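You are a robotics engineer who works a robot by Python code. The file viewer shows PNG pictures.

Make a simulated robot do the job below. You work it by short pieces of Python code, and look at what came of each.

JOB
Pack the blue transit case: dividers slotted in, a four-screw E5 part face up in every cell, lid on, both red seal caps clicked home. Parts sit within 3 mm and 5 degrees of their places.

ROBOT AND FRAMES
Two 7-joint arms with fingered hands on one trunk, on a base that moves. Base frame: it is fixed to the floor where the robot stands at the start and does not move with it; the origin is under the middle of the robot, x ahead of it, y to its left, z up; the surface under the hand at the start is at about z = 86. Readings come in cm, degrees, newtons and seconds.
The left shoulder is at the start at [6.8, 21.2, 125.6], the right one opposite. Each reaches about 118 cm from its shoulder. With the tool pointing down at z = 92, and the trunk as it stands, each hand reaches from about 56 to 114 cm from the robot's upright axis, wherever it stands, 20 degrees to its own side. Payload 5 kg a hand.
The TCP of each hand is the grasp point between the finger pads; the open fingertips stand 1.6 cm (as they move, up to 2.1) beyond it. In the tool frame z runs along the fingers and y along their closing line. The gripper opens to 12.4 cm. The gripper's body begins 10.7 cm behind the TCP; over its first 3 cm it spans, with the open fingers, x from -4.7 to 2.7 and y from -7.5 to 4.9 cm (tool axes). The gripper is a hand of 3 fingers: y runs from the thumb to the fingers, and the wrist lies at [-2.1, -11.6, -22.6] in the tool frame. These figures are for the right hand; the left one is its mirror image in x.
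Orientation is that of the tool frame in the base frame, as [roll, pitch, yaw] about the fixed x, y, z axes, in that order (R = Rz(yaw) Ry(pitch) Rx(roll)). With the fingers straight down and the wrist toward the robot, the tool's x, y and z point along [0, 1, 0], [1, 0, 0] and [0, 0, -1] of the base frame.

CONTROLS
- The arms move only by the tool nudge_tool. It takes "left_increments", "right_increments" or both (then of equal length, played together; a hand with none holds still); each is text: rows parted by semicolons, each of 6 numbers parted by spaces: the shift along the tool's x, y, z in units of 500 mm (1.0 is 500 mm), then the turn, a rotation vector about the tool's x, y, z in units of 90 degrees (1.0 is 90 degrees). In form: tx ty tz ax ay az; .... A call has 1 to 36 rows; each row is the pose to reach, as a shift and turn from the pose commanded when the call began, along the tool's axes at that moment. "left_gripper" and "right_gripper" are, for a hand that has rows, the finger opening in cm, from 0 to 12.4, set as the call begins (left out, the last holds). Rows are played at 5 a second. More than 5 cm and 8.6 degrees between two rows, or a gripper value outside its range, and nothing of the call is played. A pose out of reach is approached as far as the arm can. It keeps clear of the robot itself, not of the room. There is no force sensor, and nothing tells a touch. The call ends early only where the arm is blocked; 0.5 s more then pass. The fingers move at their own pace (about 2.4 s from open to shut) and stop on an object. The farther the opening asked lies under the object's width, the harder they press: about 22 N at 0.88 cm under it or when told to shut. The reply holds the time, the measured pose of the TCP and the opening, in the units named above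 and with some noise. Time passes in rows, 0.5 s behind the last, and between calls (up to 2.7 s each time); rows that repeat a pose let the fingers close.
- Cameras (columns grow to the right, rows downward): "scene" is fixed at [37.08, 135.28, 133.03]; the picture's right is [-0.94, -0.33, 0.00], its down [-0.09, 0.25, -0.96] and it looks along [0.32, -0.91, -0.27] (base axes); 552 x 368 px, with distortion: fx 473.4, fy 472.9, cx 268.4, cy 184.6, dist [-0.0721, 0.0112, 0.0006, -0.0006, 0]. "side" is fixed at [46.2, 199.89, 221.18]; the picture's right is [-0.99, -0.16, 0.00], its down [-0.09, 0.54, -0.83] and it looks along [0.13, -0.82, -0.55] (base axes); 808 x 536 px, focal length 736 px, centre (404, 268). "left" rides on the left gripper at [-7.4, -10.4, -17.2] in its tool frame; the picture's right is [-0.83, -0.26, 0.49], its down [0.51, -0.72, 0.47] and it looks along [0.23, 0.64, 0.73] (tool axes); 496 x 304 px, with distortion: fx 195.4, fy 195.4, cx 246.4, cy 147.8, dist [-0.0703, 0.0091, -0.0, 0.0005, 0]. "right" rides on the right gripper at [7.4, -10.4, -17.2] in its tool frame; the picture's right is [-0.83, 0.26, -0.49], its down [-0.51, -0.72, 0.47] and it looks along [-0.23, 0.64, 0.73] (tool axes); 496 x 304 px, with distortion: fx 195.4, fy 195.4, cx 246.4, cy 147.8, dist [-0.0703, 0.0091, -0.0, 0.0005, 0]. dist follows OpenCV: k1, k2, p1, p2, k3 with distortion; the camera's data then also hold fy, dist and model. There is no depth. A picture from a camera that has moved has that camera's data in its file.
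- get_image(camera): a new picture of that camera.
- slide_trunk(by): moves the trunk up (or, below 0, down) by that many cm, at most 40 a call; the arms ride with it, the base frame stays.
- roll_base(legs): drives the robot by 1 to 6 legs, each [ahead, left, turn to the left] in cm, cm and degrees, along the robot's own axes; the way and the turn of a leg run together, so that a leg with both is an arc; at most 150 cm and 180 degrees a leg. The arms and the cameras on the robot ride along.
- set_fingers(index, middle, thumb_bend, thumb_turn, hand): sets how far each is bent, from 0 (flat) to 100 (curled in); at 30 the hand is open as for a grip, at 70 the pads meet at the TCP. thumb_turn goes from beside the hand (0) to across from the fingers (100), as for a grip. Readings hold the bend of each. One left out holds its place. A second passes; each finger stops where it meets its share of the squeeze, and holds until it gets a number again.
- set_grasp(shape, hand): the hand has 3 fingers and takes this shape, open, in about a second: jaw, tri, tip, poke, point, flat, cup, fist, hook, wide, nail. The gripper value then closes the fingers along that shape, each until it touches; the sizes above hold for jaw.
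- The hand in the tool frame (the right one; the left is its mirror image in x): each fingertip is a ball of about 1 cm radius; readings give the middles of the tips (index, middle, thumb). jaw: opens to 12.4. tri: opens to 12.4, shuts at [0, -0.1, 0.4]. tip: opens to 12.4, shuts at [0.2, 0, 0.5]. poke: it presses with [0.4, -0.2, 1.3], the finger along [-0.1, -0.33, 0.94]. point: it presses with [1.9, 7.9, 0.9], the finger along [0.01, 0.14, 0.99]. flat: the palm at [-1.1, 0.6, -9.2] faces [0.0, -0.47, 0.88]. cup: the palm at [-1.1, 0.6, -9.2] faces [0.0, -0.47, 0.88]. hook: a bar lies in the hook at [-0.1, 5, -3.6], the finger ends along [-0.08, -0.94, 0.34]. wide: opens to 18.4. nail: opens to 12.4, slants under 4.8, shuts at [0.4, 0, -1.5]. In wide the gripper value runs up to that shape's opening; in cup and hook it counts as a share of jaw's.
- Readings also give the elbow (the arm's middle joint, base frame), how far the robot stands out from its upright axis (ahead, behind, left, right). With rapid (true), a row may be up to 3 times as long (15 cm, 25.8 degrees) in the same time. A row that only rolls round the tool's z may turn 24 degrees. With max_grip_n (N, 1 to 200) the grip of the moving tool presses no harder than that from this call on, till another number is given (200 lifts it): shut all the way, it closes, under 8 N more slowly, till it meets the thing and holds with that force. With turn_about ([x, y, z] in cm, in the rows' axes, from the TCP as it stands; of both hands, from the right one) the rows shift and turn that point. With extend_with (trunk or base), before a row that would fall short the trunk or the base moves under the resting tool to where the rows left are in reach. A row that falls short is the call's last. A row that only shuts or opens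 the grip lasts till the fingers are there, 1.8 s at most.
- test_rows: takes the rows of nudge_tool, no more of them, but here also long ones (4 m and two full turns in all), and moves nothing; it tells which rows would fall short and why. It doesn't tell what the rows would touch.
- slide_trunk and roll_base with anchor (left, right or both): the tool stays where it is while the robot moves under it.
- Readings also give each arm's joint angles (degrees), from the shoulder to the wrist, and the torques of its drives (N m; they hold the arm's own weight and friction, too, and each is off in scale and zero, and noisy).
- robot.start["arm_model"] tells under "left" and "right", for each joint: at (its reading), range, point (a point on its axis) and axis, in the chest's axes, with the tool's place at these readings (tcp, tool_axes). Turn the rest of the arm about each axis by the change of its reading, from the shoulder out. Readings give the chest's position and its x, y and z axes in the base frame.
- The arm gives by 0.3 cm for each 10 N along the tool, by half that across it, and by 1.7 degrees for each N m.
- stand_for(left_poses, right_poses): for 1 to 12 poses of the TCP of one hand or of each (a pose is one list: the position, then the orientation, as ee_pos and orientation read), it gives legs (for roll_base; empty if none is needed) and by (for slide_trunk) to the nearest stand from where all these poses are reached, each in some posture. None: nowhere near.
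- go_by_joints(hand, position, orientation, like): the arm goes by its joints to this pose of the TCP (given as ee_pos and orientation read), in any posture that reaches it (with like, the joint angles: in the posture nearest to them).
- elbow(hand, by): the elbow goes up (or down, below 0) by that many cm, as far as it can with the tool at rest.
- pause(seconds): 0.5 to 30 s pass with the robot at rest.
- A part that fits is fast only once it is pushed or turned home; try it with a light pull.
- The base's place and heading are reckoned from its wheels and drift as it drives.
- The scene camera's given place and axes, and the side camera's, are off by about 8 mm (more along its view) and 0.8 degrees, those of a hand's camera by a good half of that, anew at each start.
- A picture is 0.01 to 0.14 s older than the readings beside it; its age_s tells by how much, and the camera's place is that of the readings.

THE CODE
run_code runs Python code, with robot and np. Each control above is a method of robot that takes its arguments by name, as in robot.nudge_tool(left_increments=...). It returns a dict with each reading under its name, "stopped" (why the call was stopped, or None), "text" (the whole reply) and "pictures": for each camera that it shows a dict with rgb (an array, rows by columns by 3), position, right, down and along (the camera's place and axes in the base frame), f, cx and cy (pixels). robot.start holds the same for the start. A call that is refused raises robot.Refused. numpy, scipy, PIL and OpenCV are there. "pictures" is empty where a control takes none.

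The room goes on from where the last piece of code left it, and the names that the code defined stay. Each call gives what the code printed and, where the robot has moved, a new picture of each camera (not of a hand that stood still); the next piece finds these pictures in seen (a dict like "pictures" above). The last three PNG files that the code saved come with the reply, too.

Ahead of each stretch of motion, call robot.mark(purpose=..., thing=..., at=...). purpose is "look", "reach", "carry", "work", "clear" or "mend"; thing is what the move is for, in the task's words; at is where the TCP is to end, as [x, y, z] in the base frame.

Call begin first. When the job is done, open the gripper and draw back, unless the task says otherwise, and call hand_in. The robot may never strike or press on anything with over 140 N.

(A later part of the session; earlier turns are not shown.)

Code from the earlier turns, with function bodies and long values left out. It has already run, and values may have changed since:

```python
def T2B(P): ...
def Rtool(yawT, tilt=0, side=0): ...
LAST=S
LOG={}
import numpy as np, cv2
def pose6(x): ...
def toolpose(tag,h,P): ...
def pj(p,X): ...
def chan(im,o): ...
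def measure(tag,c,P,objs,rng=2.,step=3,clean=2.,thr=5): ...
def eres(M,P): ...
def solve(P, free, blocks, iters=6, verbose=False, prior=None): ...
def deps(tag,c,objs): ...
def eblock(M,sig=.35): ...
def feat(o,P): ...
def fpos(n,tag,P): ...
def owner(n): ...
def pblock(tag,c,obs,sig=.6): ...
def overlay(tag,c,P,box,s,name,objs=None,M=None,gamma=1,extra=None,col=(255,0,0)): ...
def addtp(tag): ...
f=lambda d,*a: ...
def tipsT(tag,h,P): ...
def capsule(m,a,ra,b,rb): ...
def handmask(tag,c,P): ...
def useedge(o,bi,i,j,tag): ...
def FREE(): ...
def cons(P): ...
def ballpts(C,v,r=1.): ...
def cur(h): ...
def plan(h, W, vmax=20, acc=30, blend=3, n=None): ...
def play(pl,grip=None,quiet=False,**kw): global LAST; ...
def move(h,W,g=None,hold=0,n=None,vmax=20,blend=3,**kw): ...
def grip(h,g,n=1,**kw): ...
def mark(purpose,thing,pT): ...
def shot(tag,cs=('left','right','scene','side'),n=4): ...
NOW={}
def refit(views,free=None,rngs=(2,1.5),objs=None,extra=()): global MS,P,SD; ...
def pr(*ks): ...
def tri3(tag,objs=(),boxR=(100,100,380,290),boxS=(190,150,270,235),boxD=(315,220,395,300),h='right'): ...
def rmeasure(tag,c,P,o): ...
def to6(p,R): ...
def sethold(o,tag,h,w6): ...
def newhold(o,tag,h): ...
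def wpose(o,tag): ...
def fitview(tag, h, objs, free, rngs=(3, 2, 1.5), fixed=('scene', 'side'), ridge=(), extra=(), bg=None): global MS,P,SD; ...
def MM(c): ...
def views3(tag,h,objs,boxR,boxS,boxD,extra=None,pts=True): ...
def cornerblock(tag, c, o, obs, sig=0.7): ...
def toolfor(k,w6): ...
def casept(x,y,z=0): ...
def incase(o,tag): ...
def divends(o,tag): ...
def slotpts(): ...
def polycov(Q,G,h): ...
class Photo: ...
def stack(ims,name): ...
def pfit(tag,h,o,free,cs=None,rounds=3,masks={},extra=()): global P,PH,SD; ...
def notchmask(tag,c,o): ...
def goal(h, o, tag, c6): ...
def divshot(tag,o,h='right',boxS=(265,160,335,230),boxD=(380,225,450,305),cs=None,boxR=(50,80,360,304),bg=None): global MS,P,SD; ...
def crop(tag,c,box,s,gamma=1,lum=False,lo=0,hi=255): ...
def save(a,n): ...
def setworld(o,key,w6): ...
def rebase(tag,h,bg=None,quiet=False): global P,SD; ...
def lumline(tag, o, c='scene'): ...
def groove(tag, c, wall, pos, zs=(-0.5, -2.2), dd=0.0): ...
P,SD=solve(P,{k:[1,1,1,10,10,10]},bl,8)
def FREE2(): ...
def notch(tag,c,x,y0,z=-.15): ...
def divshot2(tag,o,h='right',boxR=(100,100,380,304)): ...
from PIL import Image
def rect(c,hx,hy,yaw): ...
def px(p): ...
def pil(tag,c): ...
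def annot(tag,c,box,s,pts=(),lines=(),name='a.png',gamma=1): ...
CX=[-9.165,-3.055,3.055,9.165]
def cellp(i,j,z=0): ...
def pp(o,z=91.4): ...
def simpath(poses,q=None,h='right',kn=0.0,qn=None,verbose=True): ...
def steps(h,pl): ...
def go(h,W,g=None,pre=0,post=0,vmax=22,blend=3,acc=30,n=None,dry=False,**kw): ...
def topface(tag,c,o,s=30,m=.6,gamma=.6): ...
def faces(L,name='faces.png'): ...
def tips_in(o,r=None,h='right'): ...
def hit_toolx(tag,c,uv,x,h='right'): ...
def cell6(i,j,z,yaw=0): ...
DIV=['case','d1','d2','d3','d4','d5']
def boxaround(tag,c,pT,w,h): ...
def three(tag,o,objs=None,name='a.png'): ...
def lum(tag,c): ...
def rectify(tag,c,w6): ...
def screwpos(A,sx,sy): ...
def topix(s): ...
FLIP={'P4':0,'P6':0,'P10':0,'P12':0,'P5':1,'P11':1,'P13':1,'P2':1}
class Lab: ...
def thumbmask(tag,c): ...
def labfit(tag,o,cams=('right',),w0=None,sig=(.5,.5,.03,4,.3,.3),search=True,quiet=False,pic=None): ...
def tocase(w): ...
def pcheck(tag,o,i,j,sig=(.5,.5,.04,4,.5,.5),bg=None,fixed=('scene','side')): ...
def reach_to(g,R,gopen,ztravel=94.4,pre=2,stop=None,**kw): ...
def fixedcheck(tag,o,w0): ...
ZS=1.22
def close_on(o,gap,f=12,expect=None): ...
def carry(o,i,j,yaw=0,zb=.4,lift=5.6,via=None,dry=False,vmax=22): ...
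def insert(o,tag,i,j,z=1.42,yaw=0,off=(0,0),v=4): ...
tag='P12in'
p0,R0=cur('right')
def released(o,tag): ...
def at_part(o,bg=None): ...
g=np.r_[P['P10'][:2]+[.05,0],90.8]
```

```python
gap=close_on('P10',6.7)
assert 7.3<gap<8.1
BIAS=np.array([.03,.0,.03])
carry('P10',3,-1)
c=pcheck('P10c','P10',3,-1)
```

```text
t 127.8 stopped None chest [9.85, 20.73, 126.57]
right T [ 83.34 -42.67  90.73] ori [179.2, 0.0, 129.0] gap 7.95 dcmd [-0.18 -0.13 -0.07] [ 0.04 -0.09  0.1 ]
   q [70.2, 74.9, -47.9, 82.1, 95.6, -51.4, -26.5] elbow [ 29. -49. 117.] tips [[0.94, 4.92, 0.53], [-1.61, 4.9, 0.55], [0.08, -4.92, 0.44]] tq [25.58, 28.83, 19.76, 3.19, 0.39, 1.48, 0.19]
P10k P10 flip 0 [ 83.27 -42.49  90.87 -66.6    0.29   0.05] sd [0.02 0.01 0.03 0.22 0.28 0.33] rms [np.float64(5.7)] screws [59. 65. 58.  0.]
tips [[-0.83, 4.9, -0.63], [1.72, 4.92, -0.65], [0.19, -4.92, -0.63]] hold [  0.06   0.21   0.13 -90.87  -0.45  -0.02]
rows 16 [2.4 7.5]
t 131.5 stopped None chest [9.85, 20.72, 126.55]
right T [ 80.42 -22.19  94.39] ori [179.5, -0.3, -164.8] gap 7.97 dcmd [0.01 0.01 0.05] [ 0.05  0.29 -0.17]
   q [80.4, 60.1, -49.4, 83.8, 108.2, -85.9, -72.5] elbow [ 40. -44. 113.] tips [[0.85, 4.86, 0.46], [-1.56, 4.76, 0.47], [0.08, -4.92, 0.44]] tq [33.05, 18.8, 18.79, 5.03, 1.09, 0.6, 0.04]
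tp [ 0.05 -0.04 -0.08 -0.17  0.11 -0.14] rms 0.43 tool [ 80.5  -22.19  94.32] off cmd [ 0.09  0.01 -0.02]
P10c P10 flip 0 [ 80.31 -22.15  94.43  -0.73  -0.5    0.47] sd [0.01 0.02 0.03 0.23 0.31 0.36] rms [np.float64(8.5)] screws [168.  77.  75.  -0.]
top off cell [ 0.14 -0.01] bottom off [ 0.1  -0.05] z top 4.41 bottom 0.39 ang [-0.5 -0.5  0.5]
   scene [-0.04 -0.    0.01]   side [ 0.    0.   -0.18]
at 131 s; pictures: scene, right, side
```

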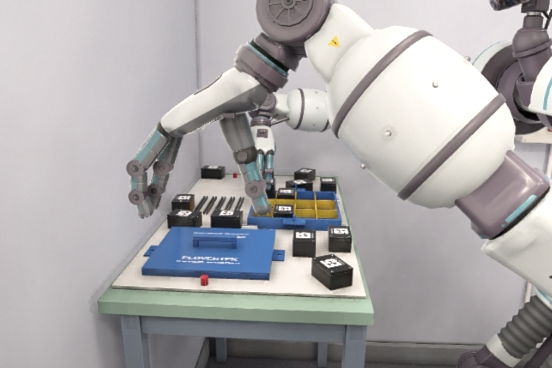

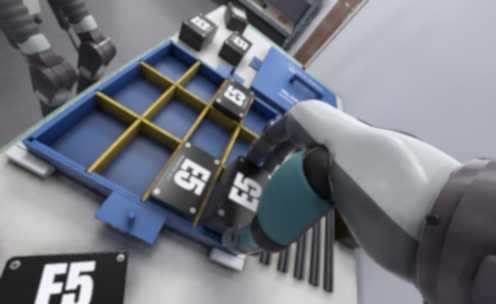

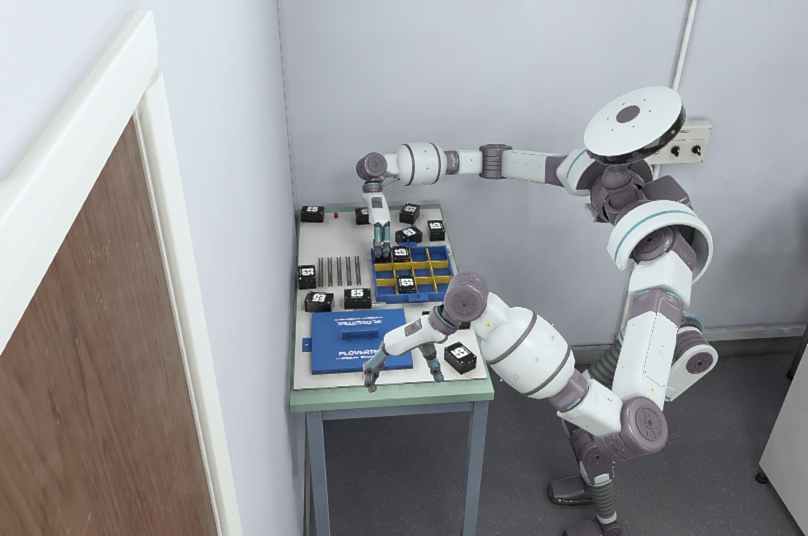

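```python
def seated(tag,objs,quiet=False):
    out={}
    for o in objs:
        try:
            w0=np.array(wpose(o,tag)); w0[2]=P['case'][2]+ZS; w0[4:]=0
            w=labfit(tag,o,w0=w0,sig=(.3,.3,.01,3,.1,.1),search=False,quiet=True); c=tocase(w); out[o]=w
            i=int(np.argmin(np.abs(np.array(CX)-c[0]))); j=int(round(c[1]/8.78))
            print('  ',o,(i,j),'off',(c[:2]-[CX[i],8.78*j]).round(2),'yaw',round((c[3]+90)%180-90,1))
        except Exception as e: print(o,'-',e)
    return out
seated('P10c',['P13','P12'])
c=insert('P10','P10c',3,-1,z=1.55)
seated('P10in',['P13','P12']);
```

```text
P13 (2, -1) off [-0.14  0.07] yaw -0.7
   P12 (2, 1) off [ 0.03 -0.04] yaw 0.1
[-0.13  0.01 -2.86]
rows 5 [0.8 0.5]
t 132.9 stopped None chest [9.84, 20.7, 126.55]
right T [ 80.26 -22.13  91.63] ori [178.9, 0.1, -164.4] gap 7.97 dcmd [-0.01  0.05  0.15] [ 0.15  0.38 -0.3 ]
   q [78.0, 60.0, -49.2, 83.4, 108.0, -84.0, -74.9] elbow [ 39. -43. 112.] tips [[0.85, 4.86, 0.46], [-1.56, 4.76, 0.47], [0.08, -4.92, 0.44]] tq [32.15, 19.41, 18.7, 5.88, 1.19, 0.56, 0.01]
tp [ 0.02  0.02 -0.04 -0.14  0.06 -0.11] rms 0.47 tool [ 80.27 -22.2   91.6 ] off cmd [-0.01 -0.02  0.12]
P10in P10 flip 0 [ 80.07 -22.17  91.72  -0.4   -0.34  -0.22] sd [0.02 0.04 0.06 0.23 0.42 0.48] rms [np.float64(8.5)] screws [176.  85.  76.  -0.]
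top off cell [-0.1  -0.03] bottom off [-0.09 -0.06] z top 1.7 bottom -2.31 ang [-0.2 -0.3 -0.2]
   scene [-0.15 -0.    0.01]   side [-0.1   0.   -0.21]
   P13 (2, -1) off [-0.14  0.06] yaw -0.6
   P12 (2, 1) off [ 0.03 -0.06] yaw 0.1
at 133 s; pictures: scene, right, side
```

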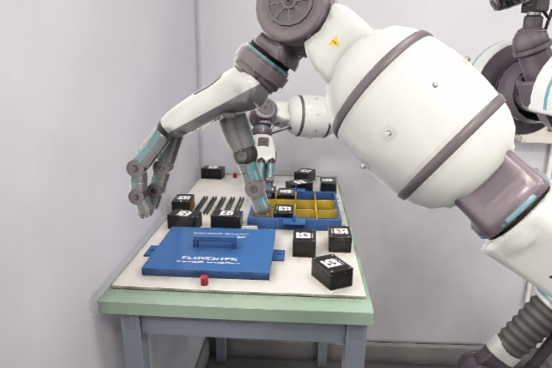

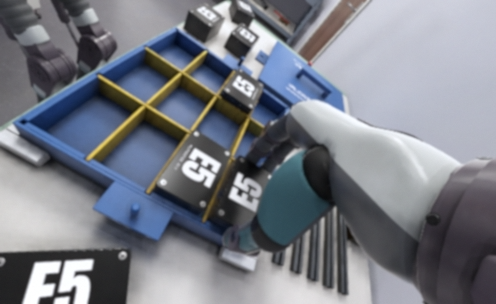

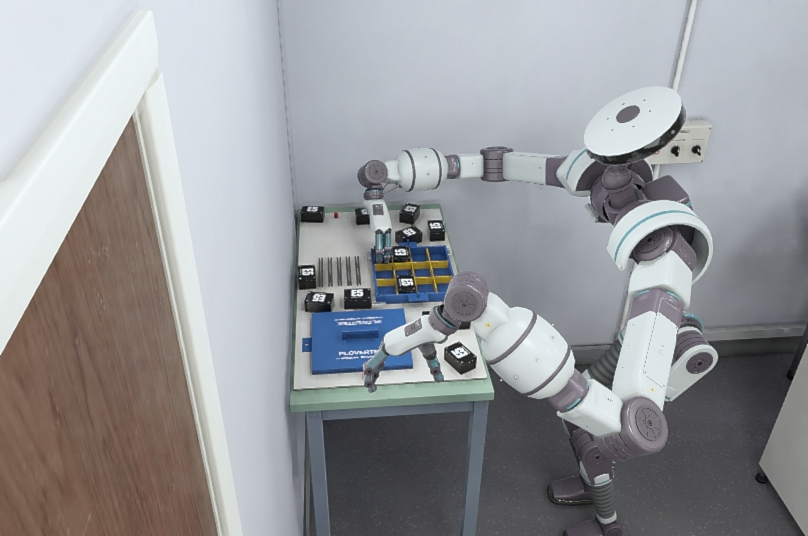

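```python
released('P10','P10in')
for t in['P12h','P12g','P12k','P10g2']: w=labfit(t,'P11',sig=(.5,.5,.02,4,.2,.2))
```

```text
P12h P11 flip 1 [ 83.72 -51.19  90.87  94.75   0.03  -0.05] sd [0.01 0.01 0.02 0.21 0.19 0.17] rms [np.float64(3.2)] screws [80. 82.  0.  0.]
P12g P11 flip 1 [ 83.77 -51.25  90.87  94.74   0.05   0.  ] sd [0.01 0.01 0.02 0.21 0.19 0.17] rms [np.float64(3.4)] screws [79. 73.  0.  0.]
P12k P11 flip 1 [ 83.66 -51.06  90.87  94.53   0.07  -0.12] sd [0.01 0.01 0.02 0.22 0.19 0.16] rms [np.float64(3.4)] screws [85. 80.  0.  0.]
P10g2 P11 flip 1 [ 83.6  -51.12  90.87  94.6    0.01  -0.09] sd [0.01 0.01 0.02 0.26 0.17 0.18] rms [np.float64(3.1)] screws [79.  0. 80. 84.]
at 133 s; pictures: none, as the robot has not moved
```

```python
P['P11']=np.array([83.70,-51.15,90.87,94.65,0,0])
g=np.r_[P['P11'][:2]+[.1,.15],90.9]
mark('reach','E5 part',g)
reach_to(g,Rtool(4.65,-.7),8.8,pre=2)
at_part('P11')
fixedcheck('P11g2','P10',wpose('P10','P11g2'))
```

```text
rows 20 [2.5 7.6]
t 138.1 stopped None chest [9.83, 20.79, 126.14]
right T [ 83.77 -51.1   91.1 ] ori [179.2, -0.1, 109.3] gap 9.06 dcmd [-0.03 -0.1   0.2 ] [ 0.11 -0.09 -0.05]
   q [73.1, 77.4, -51.6, 78.0, 88.0, -47.1, -8.6] elbow [ 29. -50. 118.] tips [[0.89, 5.24, 0.5], [-1.63, 5.39, 0.51], [0.02, -5.41, 0.38]] tq [24.27, 29.16, 18.99, 2.36, 0.31, 1.64, 0.02]
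P11g2 P11 flip 1 [ 83.73 -51.08  90.88  94.74  -0.2    0.04] sd [0.02 0.01 0.03 0.21 0.22 0.25] rms [np.float64(5.6)] screws [78. 68. 59.  0.]
[[0.85, -5.29, -0.2], [-1.67, -5.43, -0.21], [0.0, 5.37, -0.23]]
   P10 scene [ 9.06 -8.81  1.23]
   P10 side [ 9.14 -8.81  1.19]
at 138 s; pictures: scene, right, side
```

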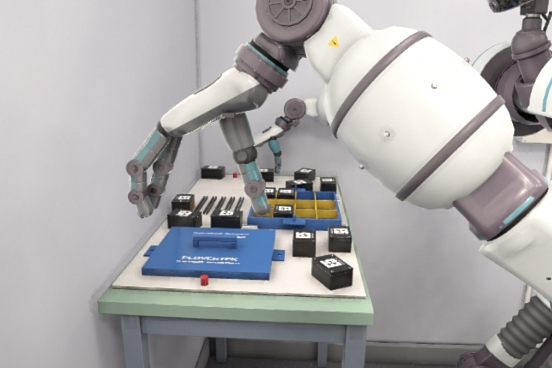

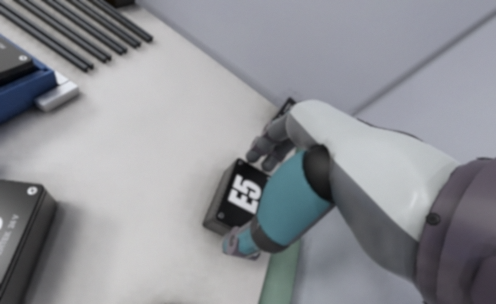

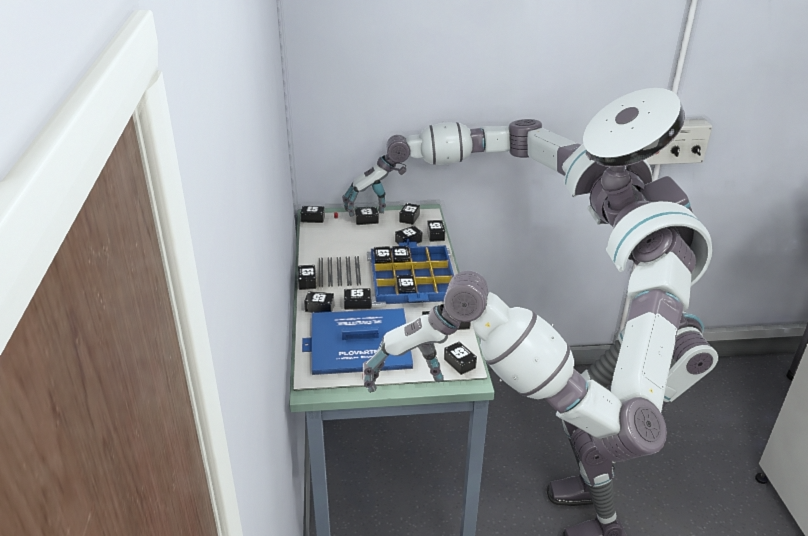

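```python
def tipsv(tag,o):
    tp,tR=toolpose(tag,'right',P); T=np.array([tp+tR@np.array(t) for t in LOG[tag]['right']['read']['right_fingertips']]); p,Ro=pose6(wpose(o,tag)); return ((T-p)@Ro).round(2)
print(toolpose('P11g2','right',P)[0],tipsv('P11g2','P11').tolist())
w=labfit('P11g2','P11',sig=(.5,.5,.5,4,.3,.3),search=False)
print(toolpose('P10g2','right',P)[0]); w=labfit('P10g2','P10',w0=P['P10'],sig=(.5,.5,.5,4,.3,.3),search=False)
```

```text
[ 83.76 -51.14  91.13] [[0.81, -5.27, -0.16], [-1.71, -5.42, -0.18], [-0.03, 5.38, -0.2]]
P11g2 P11 flip 1 [ 83.7  -51.06  90.94  94.73  -0.08  -0.  ] sd [0.03 0.02 0.05 0.21 0.25 0.25] rms [np.float64(5.7)] screws [80. 68. 59.  0.]
[ 83.3 -42.7  90.7]
P10g2 P10 flip 0 [ 83.36 -42.46  90.85 -65.89   0.32   0.06] sd [0.04 0.01 0.05 0.21 0.25 0.25] rms [np.float64(5.4)] screws [69. 68. 62. 50.]
at 138 s; pictures: none, as the robot has not moved
```

```python
def close_on(o,gap,f=12,d=None):
    p0,R0=cur('right'); mark('reach','E5 part',p0)
    if d is None: grip('right',gap,max_grip_n=f)
    else: play({'right':[(T2B(p0+np.array(d)),R0)]*4},{'right':gap},max_grip_n=f)
    t=o+'k'; shot(t)
    w0=np.array(P[o]); w=labfit(t,o,w0=w0,sig=(.5,.5,.04,4,.5,.5),search=True); P[o]=w.copy(); sethold(o,t,'right',w)
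    print('tips',tipsv(t,o).tolist(),'hold',P[NOW[o]].round(2)); return LAST['right_finger_gap']
gap=close_on('P11',6.7,d=[0,.1,-.3])
```

```text
t 139.3 stopped None chest [9.81, 20.79, 126.14]
right T [ 83.71 -50.95  90.68] ori [179.2, -0.2, 109.3] gap 7.96 dcmd [-0.09 -0.05  0.08] [ 0.21 -0.08 -0.05]
   q [72.8, 77.4, -51.7, 78.2, 87.7, -46.7, -8.2] elbow [ 28. -49. 118.] tips [[0.84, 4.83, 0.54], [-1.56, 4.78, 0.45], [0.1, -4.98, 0.36]] tq [23.51, 30.24, 20.09, 2.64, 0.16, 1.59, 0.07]
P11k P11 flip 1 [ 83.74 -51.15  90.89  94.68  -0.21   0.16] sd [0.02 0.01 0.03 0.23 0.29 0.36] rms [np.float64(5.6)] screws [-0. 49. 50.  0.]
tips [[1.0, -4.85, -0.66], [-1.4, -4.79, -0.58], [0.29, 4.96, -0.59]] hold [-0.01 -0.18  0.17 90.18  0.62  0.39]
at 139 s; pictures: scene, right, side
```

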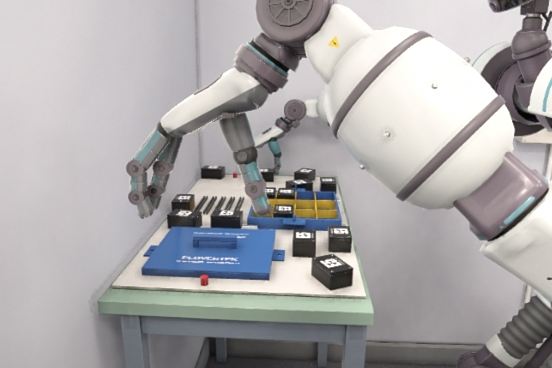

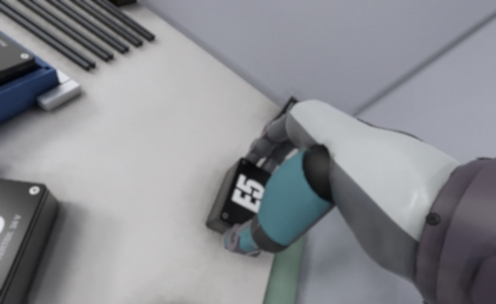

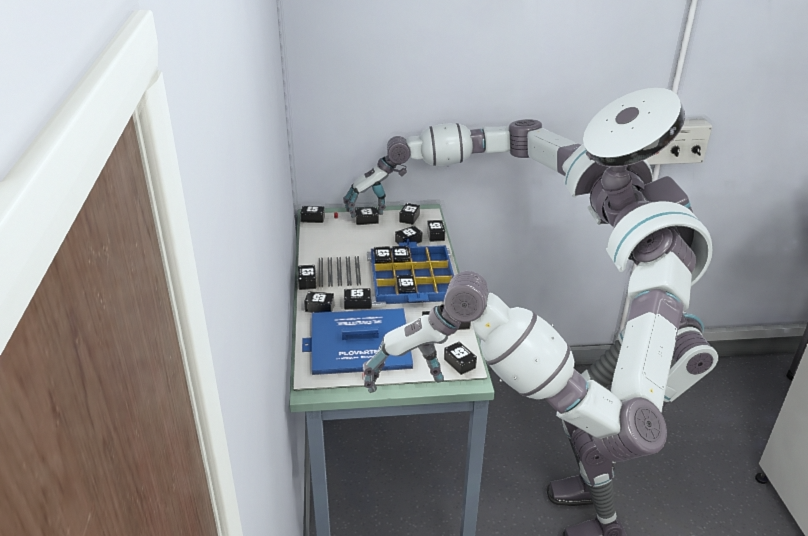

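```python
BIAS=np.array([.05,.0,.03])
carry('P11',1,-1,yaw=180)
c=pcheck('P11c','P11',1,-1)
seated('P11c',['P12']);
```

```text
rows 18 [3.  7.7]
t 143.4 stopped None chest [9.84, 20.79, 126.15]
right T [ 67.89 -22.    94.2 ] ori [179.4, -0.5, -165.7] gap 7.72 dcmd [ 0.06  0.09 -0.1 ] [-0.01  0.11 -0.02]
   q [71.3, 76.5, -49.0, 104.7, 115.2, -75.0, -69.2] elbow [ 29. -49. 118.] tips [[0.82, 4.69, 0.48], [-1.48, 4.79, 0.49], [0.1, -4.98, 0.36]] tq [22.67, 24.29, 19.38, 1.93, 1.05, 0.69, 0.1]
tp [ 0.04  0.05  0.   -0.24 -0.05 -0.17] rms 0.3 tool [ 67.85 -21.99  94.22] off cmd [ 0.02  0.09 -0.07]
P11c P11 flip 1 [ 68.03 -22.01  94.4  179.53   0.6    0.05] sd [0.01 0.02 0.04 0.25 0.33 0.39] rms [np.float64(8.5)] screws [28. 79. 69.  0.]
top off cell [0.08 0.09] bottom off [0.08 0.04] z top 4.38 bottom 0.36 ang [179.7   0.6   0.1]
   scene [-0.03 -0.    0.22]   side [-0.17 -0.    0.01]
   P12 (2, 1) off [-0.07  0.33] yaw -0.9
at 143 s; pictures: scene, right, side
```

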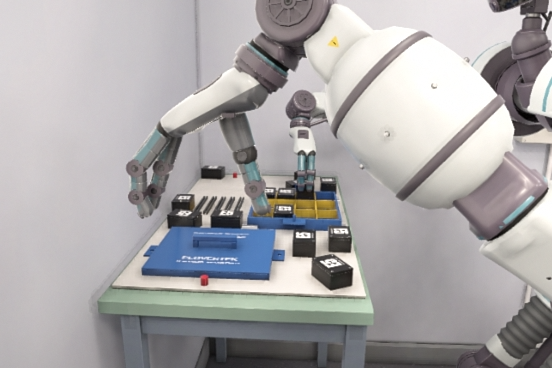

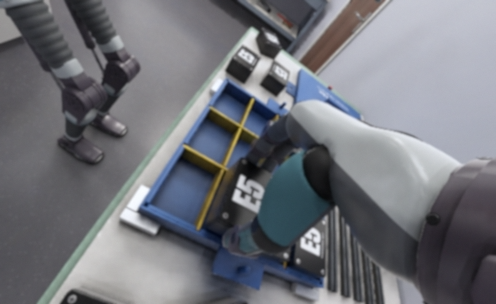

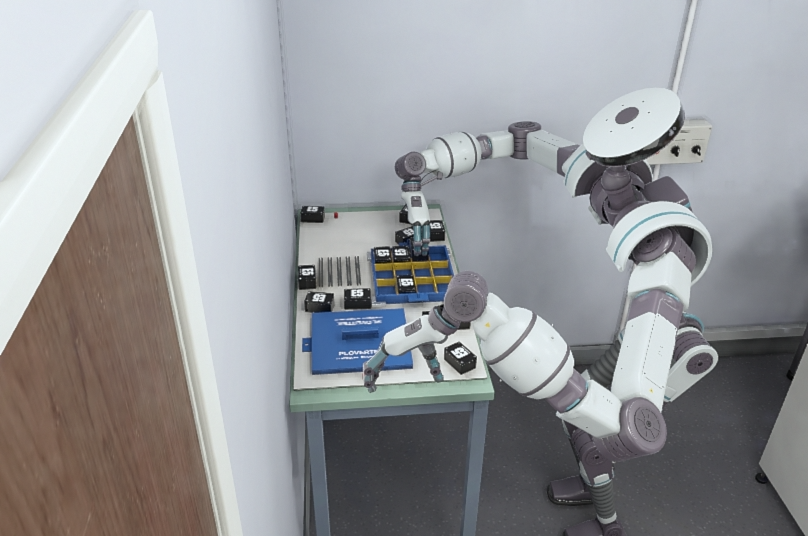

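```python
c=insert('P11','P11c',1,-1,z=1.52,yaw=180,off=(.07,0))
seated('P11in',['P10']);
```

```text
[-0.01 -0.08 -2.86]
rows 5 [0.7 0.5]
t 144.8 stopped None chest [9.9, 20.92, 126.41]
right T [ 67.9  -22.17  91.54] ori [179.1, -0.5, -165.7] gap 7.74 dcmd [0.08 0.   0.1 ] [-0.31  0.06 -0.29]
   q [69.1, 76.2, -49.5, 103.8, 114.8, -73.1, -71.3] elbow [ 28. -49. 117.] tips [[0.82, 4.69, 0.48], [-1.48, 4.79, 0.49], [0.1, -4.98, 0.36]] tq [21.55, 25.77, 17.55, 3.45, 0.63, 0.49, -0.04]
tp [-0.13  0.1   0.05 -0.16  0.01 -0.12] rms 0.3 tool [ 67.75 -22.12  91.58] off cmd [-0.06  0.05  0.14]
P11in P11 flip 1 [ 67.91 -22.17  91.79 179.32   0.77   0.35] sd [0.03 0.04 0.07 0.26 0.47 0.56] rms [np.float64(8.9)] screws [25. 80. 78.  0.]
top off cell [-0.04 -0.07] bottom off [-0.02 -0.13] z top 1.77 bottom -2.25 ang [179.5   0.8   0.3]
   scene [-0.06  0.    0.03]   side [-0.25 -0.    0.31]
   P10 (3, -1) off [-0.05  0.05] yaw 0.1
at 145 s; pictures: scene, right, side
```

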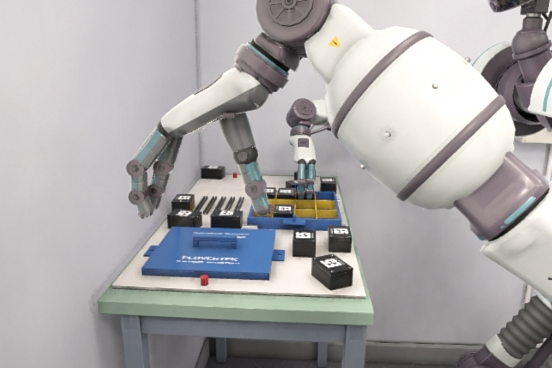

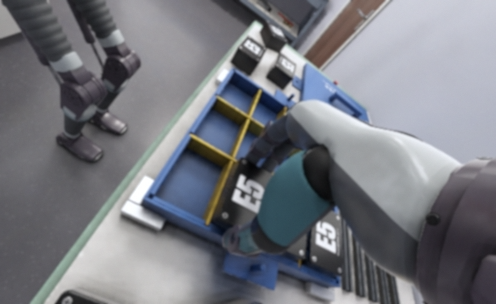

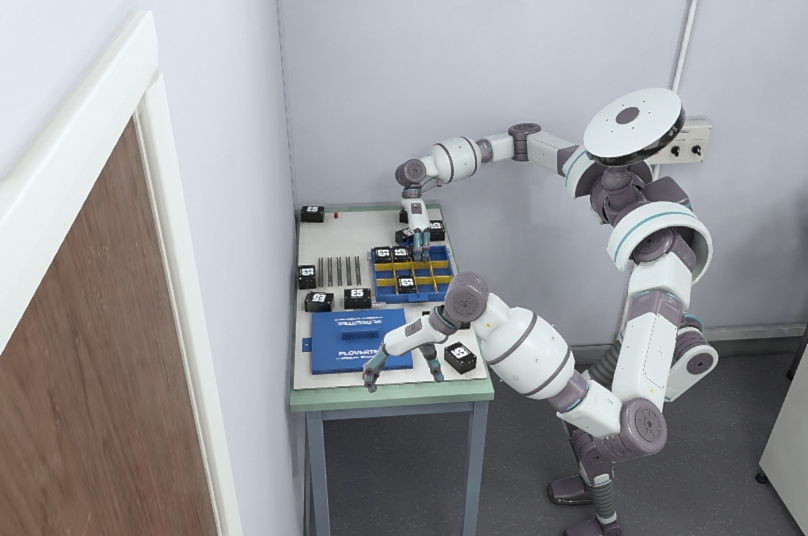

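```python
released('P11','P11in')
g=np.r_[P['P8'][:2]+[0,.05],90.85]
mark('reach','E5 part',g)
reach_to(g,Rtool(26.7,-.7),8.8,pre=2)
def at_part(o,bg=None):
    t=o+'g2'; shot(t)
    if bg: rebase(t,'right',bg=bg)
    w=labfit(t,o,sig=(.5,.5,.03,4,.3,.3)); P[o]=w.copy(); P[o][2]=90.87; P[o][4:]=0
    print(tipsv(t,o).tolist())
at_part('P8',DIV)
fixedcheck('P8g2','P11',wpose('P11','P8g2'))
seated('P8g2',['P11','P13','P10']);
```

```text
rows 17 [1.9 7.6]
t 149.5 stopped None chest [9.86, 20.7, 126.37]
right T [ 69.79 -35.46  90.88] ori [179.3, -0.1, 131.4] gap 9.0 dcmd [-0.15 -0.09  0.03] [0.09 0.04 0.  ]
   q [59.3, 93.6, -50.9, 108.4, 98.0, -35.7, -16.5] elbow [ 19. -51. 127.] tips [[0.9, 5.32, 0.49], [-1.52, 5.38, 0.55], [-0.04, -5.54, 0.42]] tq [16.25, 33.81, 19.5, 0.54, 0.09, 1.58, 0.04]
tp [-0.06 -0.    0.02 -0.09  0.28 -0.14] rms 0.39 tool [ 69.75 -35.44  91.02] off cmd [-0.19 -0.07  0.17]
P8g2 P8 flip 0 [ 69.96 -35.46  90.88 -63.35   0.08  -0.05] sd [0.02 0.01 0.03 0.21 0.22 0.25] rms [np.float64(5.5)] screws [15. 63. 71.  2.]
[[-1.01, 5.14, -0.3], [1.41, 5.2, -0.37], [-0.08, -5.72, -0.31]]
   P11 scene [-3.15 -8.85  1.22]
   P11 side [-3.08 -8.85  1.25]
   P11 (1, -1) off [-0.01 -0.03] yaw -0.7
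   P13 (2, -1) off [-0.1   0.06] yaw -0.7
   P10 (3, -1) off [-0.04  0.04] yaw 0.1
at 149 s; pictures: scene, right, side
```

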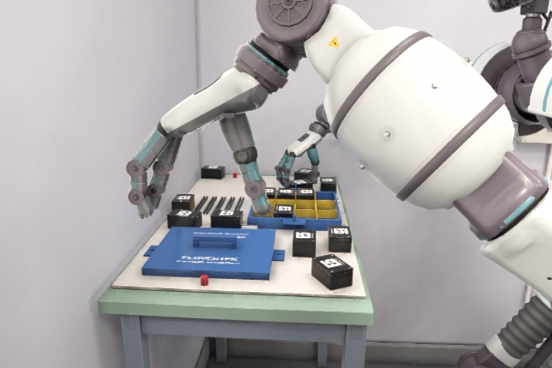

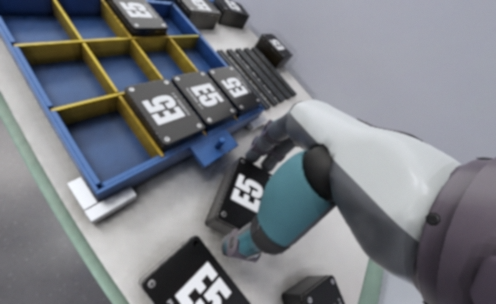

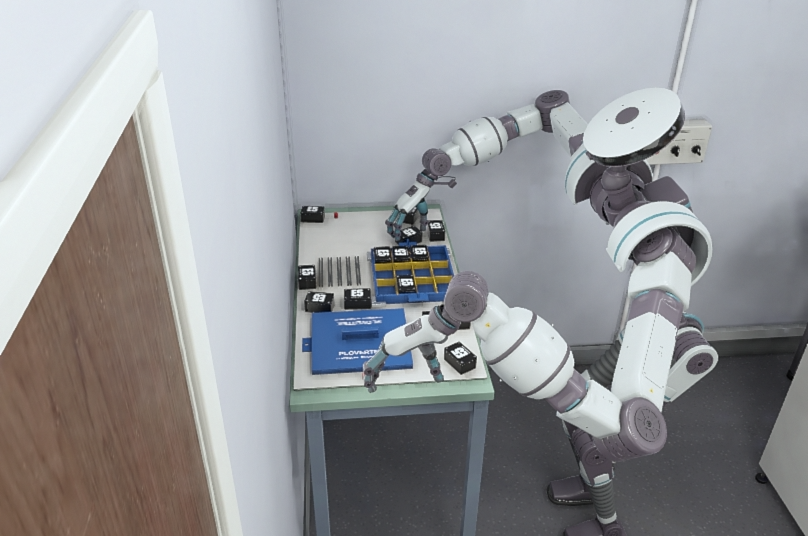

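```python
gap=close_on('P8',6.7,d=[.15,.07,-.1])
T=tipsv('P8k','P8'); assert 7.3<gap<8.15 and T[:,2].max()<-.28
carry('P8',0,-1,yaw=0)
c=pcheck('P8c','P8',0,-1)
```

```text
t 150.6 stopped None chest [9.85, 20.69, 126.37]
right T [ 70.   -35.41  90.78] ori [179.4, -0.2, 131.6] gap 7.84 dcmd [-0.09 -0.11  0.03] [0.13 0.18 0.2 ]
   q [59.3, 93.2, -50.8, 108.2, 97.6, -35.9, -16.3] elbow [ 19. -52. 127.] tips [[0.85, 4.8, 0.54], [-1.52, 4.84, 0.5], [0.01, -5.03, 0.37]] tq [16.23, 32.36, 19.59, 1.04, 0.19, 1.59, 0.03]
P8k P8 flip 0 [ 70.01 -35.44  90.88 -63.14   0.2   -0.14] sd [0.02 0.01 0.03 0.21 0.29 0.35] rms [np.float64(5.8)] screws [-0. 63. 68.  0.]
tips [[-0.94, 4.79, -0.6], [1.44, 4.83, -0.57], [-0.1, -5.04, -0.5]] hold [  0.01  -0.09   0.09 -89.95  -0.38  -0.33]
rows 15 [2.5 7.8]
t 154.0 stopped None chest [9.88, 20.7, 126.34]
right T [ 61.75 -22.12  94.26] ori [179.5, -0.2, -165.6] gap 7.81 dcmd [-0.06 -0.04 -0.12] [ 0.12 -0.13 -0.05]
   q [69.9, 85.3, -52.5, 113.1, 119.1, -68.6, -71.1] elbow [ 24. -51. 122.] tips [[0.85, 4.8, 0.54], [-1.52, 4.84, 0.5], [0.01, -5.03, 0.37]] tq [18.87, 25.33, 18.4, 2.21, 0.94, 0.69, 0.17]
tp [-0.07  0.02 -0.04 -0.13  0.04 -0.17] rms 0.42 tool [ 61.74 -22.11  94.2 ] off cmd [-0.07 -0.03 -0.18]
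P8c P8 flip 0 [ 61.79 -22.14  94.29  -0.8   -0.32  -0.36] sd [0.01 0.02 0.04 0.22 0.32 0.38] rms [np.float64(9.3)] screws [148. 104.  95.   0.]
top off cell [-0.05 -0.06] bottom off [-0.02 -0.09] z top 4.27 bottom 0.26 ang [-0.6 -0.3 -0.4]
   scene [-0.1  -0.    0.17]   side [-0.32  0.   -0.33]
at 154 s; pictures: scene, right, side
```

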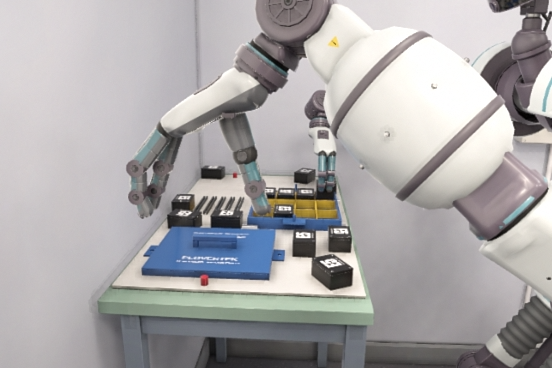

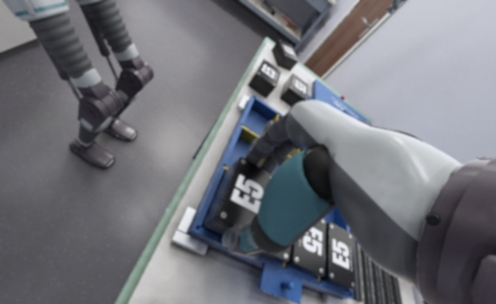

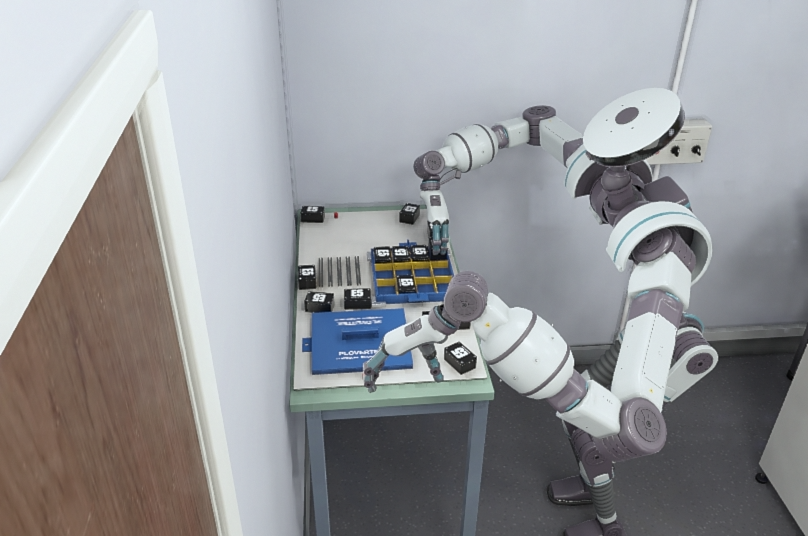

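```python
c=insert('P8','P8c',0,-1,z=1.62,yaw=0,off=(.07,0))
seated('P8in',['P10','P13'])
for t in['P8c','P8in','P11c','P10c']:
    for o in['P3','P1']: w=labfit(t,o,sig=(.5,.5,.01,4,.1,.1))
for o in['P3','P1']: w=labfit('P8in',o,cams=('side','scene'),sig=(.5,.5,.01,4,.1,.1),search=False)
```

```text
[ 0.12  0.06 -2.65]
rows 5 [0.7 0.4]
t 155.5 stopped None chest [9.87, 20.69, 126.34]
right T [ 61.94 -22.02  91.68] ori [179.4, -0.7, -165.0] gap 7.81 dcmd [ 0.02  0.   -0.04] [-0.11  0.01 -0.06]
   q [68.2, 84.0, -53.3, 111.9, 118.2, -67.5, -72.8] elbow [ 24. -51. 121.] tips [[0.85, 4.8, 0.54], [-1.52, 4.84, 0.5], [0.01, -5.03, 0.37]] tq [18.96, 27.03, 18.71, 2.57, 0.98, 0.63, 0.03]
tp [-0.05  0.13  0.02 -0.19  0.02 -0.08] rms 0.4 tool [ 61.87 -21.97  91.69] off cmd [-0.05  0.06 -0.04]
P8in P8 flip 0 [ 61.92 -22.    91.81  -0.26  -0.57  -0.35] sd [0.02 0.04 0.06 0.23 0.45 0.5 ] rms [np.float64(9.3)] screws [144. 102.  95.   0.]
top off cell [0.08 0.07] bottom off [0.1  0.03] z top 1.79 bottom -2.23 ang [-0.1 -0.6 -0.3]
   scene [-0.14 -0.    0.11]   side [-0.01 -0.    0.34]
   P10 (3, -1) off [-0.11  0.01] yaw -0.4
   P13 (2, -1) off [-0.18  0.04] yaw -0.5
P8c P3 flip 0 [59.71 10.62 90.87 -1.85  0.01 -0.  ] sd [0.03 0.05 0.01 1.56 0.1  0.1 ] rms [np.float64(5.9)] screws [38. -2. 63. 82.]
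P8c P1 flip 1 [62.75 29.24 90.87 27.89 -0.   -0.  ] sd [0.13 0.18 0.01 3.6  0.1  0.1 ] rms [np.float64(5.0)] screws [-32.   0.  10.  -0.]
P8in P3 flip 0 [59.69 10.49 90.87 -2.02  0.01 -0.  ] sd [0.03 0.06 0.01 1.48 0.1  0.1 ] rms [np.float64(5.8)] screws [25. -6. 46. 49.]
P8in P1 flip 1 [62.76 29.2  90.87 27.64 -0.    0.  ] sd [0.15 0.17 0.01 3.46 0.1  0.1 ] rms [np.float64(5.2)] screws [-45.   0.  -1.  -0.]
P11c P3 flip 0 [59.81 10.63 90.87 -1.3   0.01 -0.  ] sd [0.03 0.05 0.01 1.47 0.1  0.1 ] rms [np.float64(5.8)] screws [ 1. 25. 52.  0.]
P11c P1 flip 1 [62.82 29.15 90.87 28.51  0.   -0.  ] sd [0.09 0.14 0.01 3.19 0.1  0.1 ] rms [np.float64(5.2)] screws [-15.  -0.   6.  -0.]
P10c P3 flip 0 [59.8  10.78 90.87 -1.53  0.01  0.  ] sd [0.03 0.05 0.01 1.47 0.1  0.1 ] rms [np.float64(4.9)] screws [26. 65. 23. 57.]
P10c P1 flip 1 [62.84 29.29 90.87 28.83  0.   -0.  ] sd [0.09 0.13 0.01 2.91 0.1  0.1 ] rms [np.float64(4.7)] screws [-1. -0. 13. -0.]
P8in P3 flip 0 [60.26 10.77 90.87 -1.25 -0.    0.  ] sd [0.06 0.1  0.01 2.35 0.1  0.1 ] rms [np.float64(4.7), np.float64(12.6)] screws [-33.  19. -32.  14.]
P8in P1 flip 1 [62.75 29.48 90.87 27.96 -0.02  0.01] sd [0.02 0.03 0.01 0.8  0.1  0.1 ] rms [np.float64(9.7), np.float64(8.8)] screws [ 97. 140. 127. 134.]
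at 155 s; pictures: scene, right, side
```

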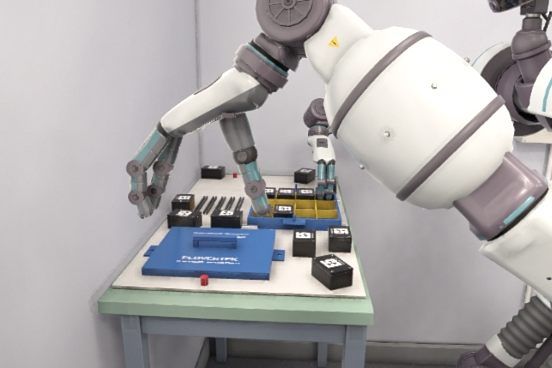

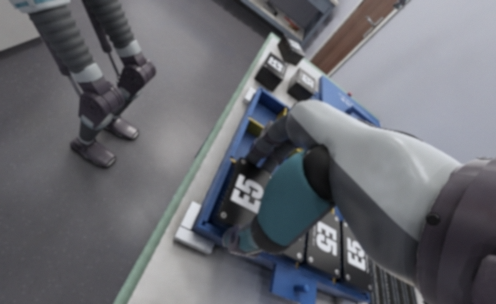

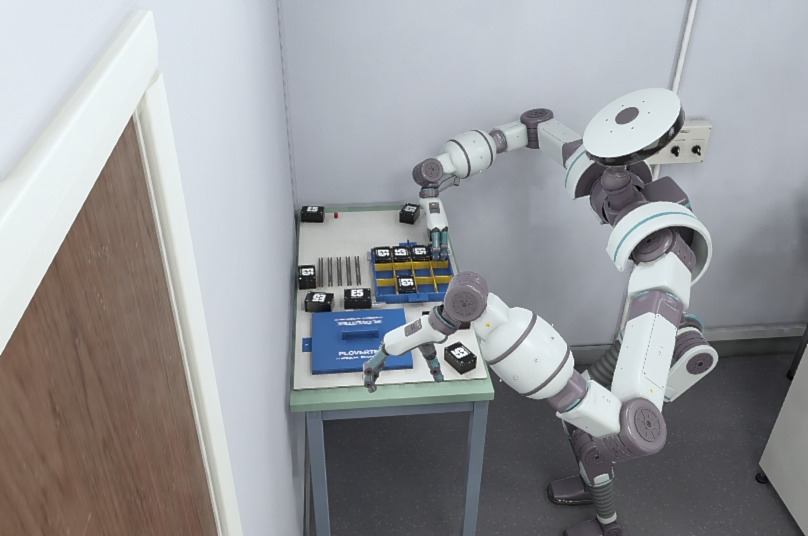

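```python
FLIP['P3']=1
for t in['P8c','P8in','P11c','P10c','P12c','P12in']:
    try: w=labfit(t,'P3',sig=(.5,.5,.01,4,.1,.1))
    except Exception as e: print(t,e)
w=labfit('P8in','P3',cams=('scene',),sig=(.5,.5,.01,4,.1,.1),search=False)
print(P['P3'])
```

```text
P8c P3 flip 1 [59.1  10.48 90.87 -0.77 -0.    0.  ] sd [0.03 0.06 0.01 1.69 0.1  0.1 ] rms [np.float64(9.9)] screws [164.  29. -41. 125.]
P8in P3 flip 1 [59.09 10.35 90.87 -1.12 -0.   -0.  ] sd [0.03 0.07 0.01 1.79 0.1  0.1 ] rms [np.float64(9.9)] screws [117.  41. -36.  47.]
P11c P3 flip 1 [59.2  10.49 90.87 -0.73  0.   -0.  ] sd [0.03 0.06 0.01 1.75 0.1  0.1 ] rms [np.float64(9.0)] screws [  5. -68. -67.  -0.]
P10c P3 flip 1 [60.03 10.62 90.87 -2.88 -0.   -0.  ] sd [0.04 0.07 0.01 1.87 0.1  0.1 ] rms [np.float64(10.7)] screws [-68. 146.  82. -81.]
P12c P3 flip 1 [60.3  10.79 90.87 -6.16  0.    0.  ] sd [0.02 0.01 0.01 0.83 0.1  0.1 ] rms [np.float64(9.4)] screws [0. 6. 0. 0.]
P12in P3 flip 1 [61.05 10.79 90.87 -1.95  0.    0.  ] sd [0.01 0.02 0.01 0.52 0.1  0.1 ] rms [np.float64(9.0)] screws [ 0. -5.  0.  0.]
P8in P3 flip 1 [60.14 10.69 90.87  0.61  0.    0.  ] sd [0.06 0.09 0.01 2.31 0.1  0.1 ] rms [np.float64(12.7)] screws [-112.  145.  154. -128.]
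[60.39 10.83 90.87 -2.02  0.    0.  ]
at 155 s; pictures: none, as the robot has not moved
```

```python
FLIP['P3']=0
overlay('P10c','right',P,(160,0,280,80),8,'_1.png',gamma=.6)
overlay('P8in','scene',P,(285,205,375,300),8,'_2.png',gamma=.6)
overlay('P12in','right',P,(0,90,160,304),4,'_3.png',gamma=.6)
overlay('stand','right',P,(0,120,240,304),4,'_4.png',gamma=.6)
im=Image.new('RGB',(1700,1620)); im.paste(Image.open('_1.png'),(0,0)); im.paste(Image.open('_2.png'),(970,0)); im.paste(Image.open('_3.png'),(0,765)); im.paste(Image.open('_4.png'),(660,765))
import os; [os.remove('_%d.png'%i) for i in(1,2,3,4)]; im.save('a.png')
```

```text
at 155 s; pictures: a.png
```

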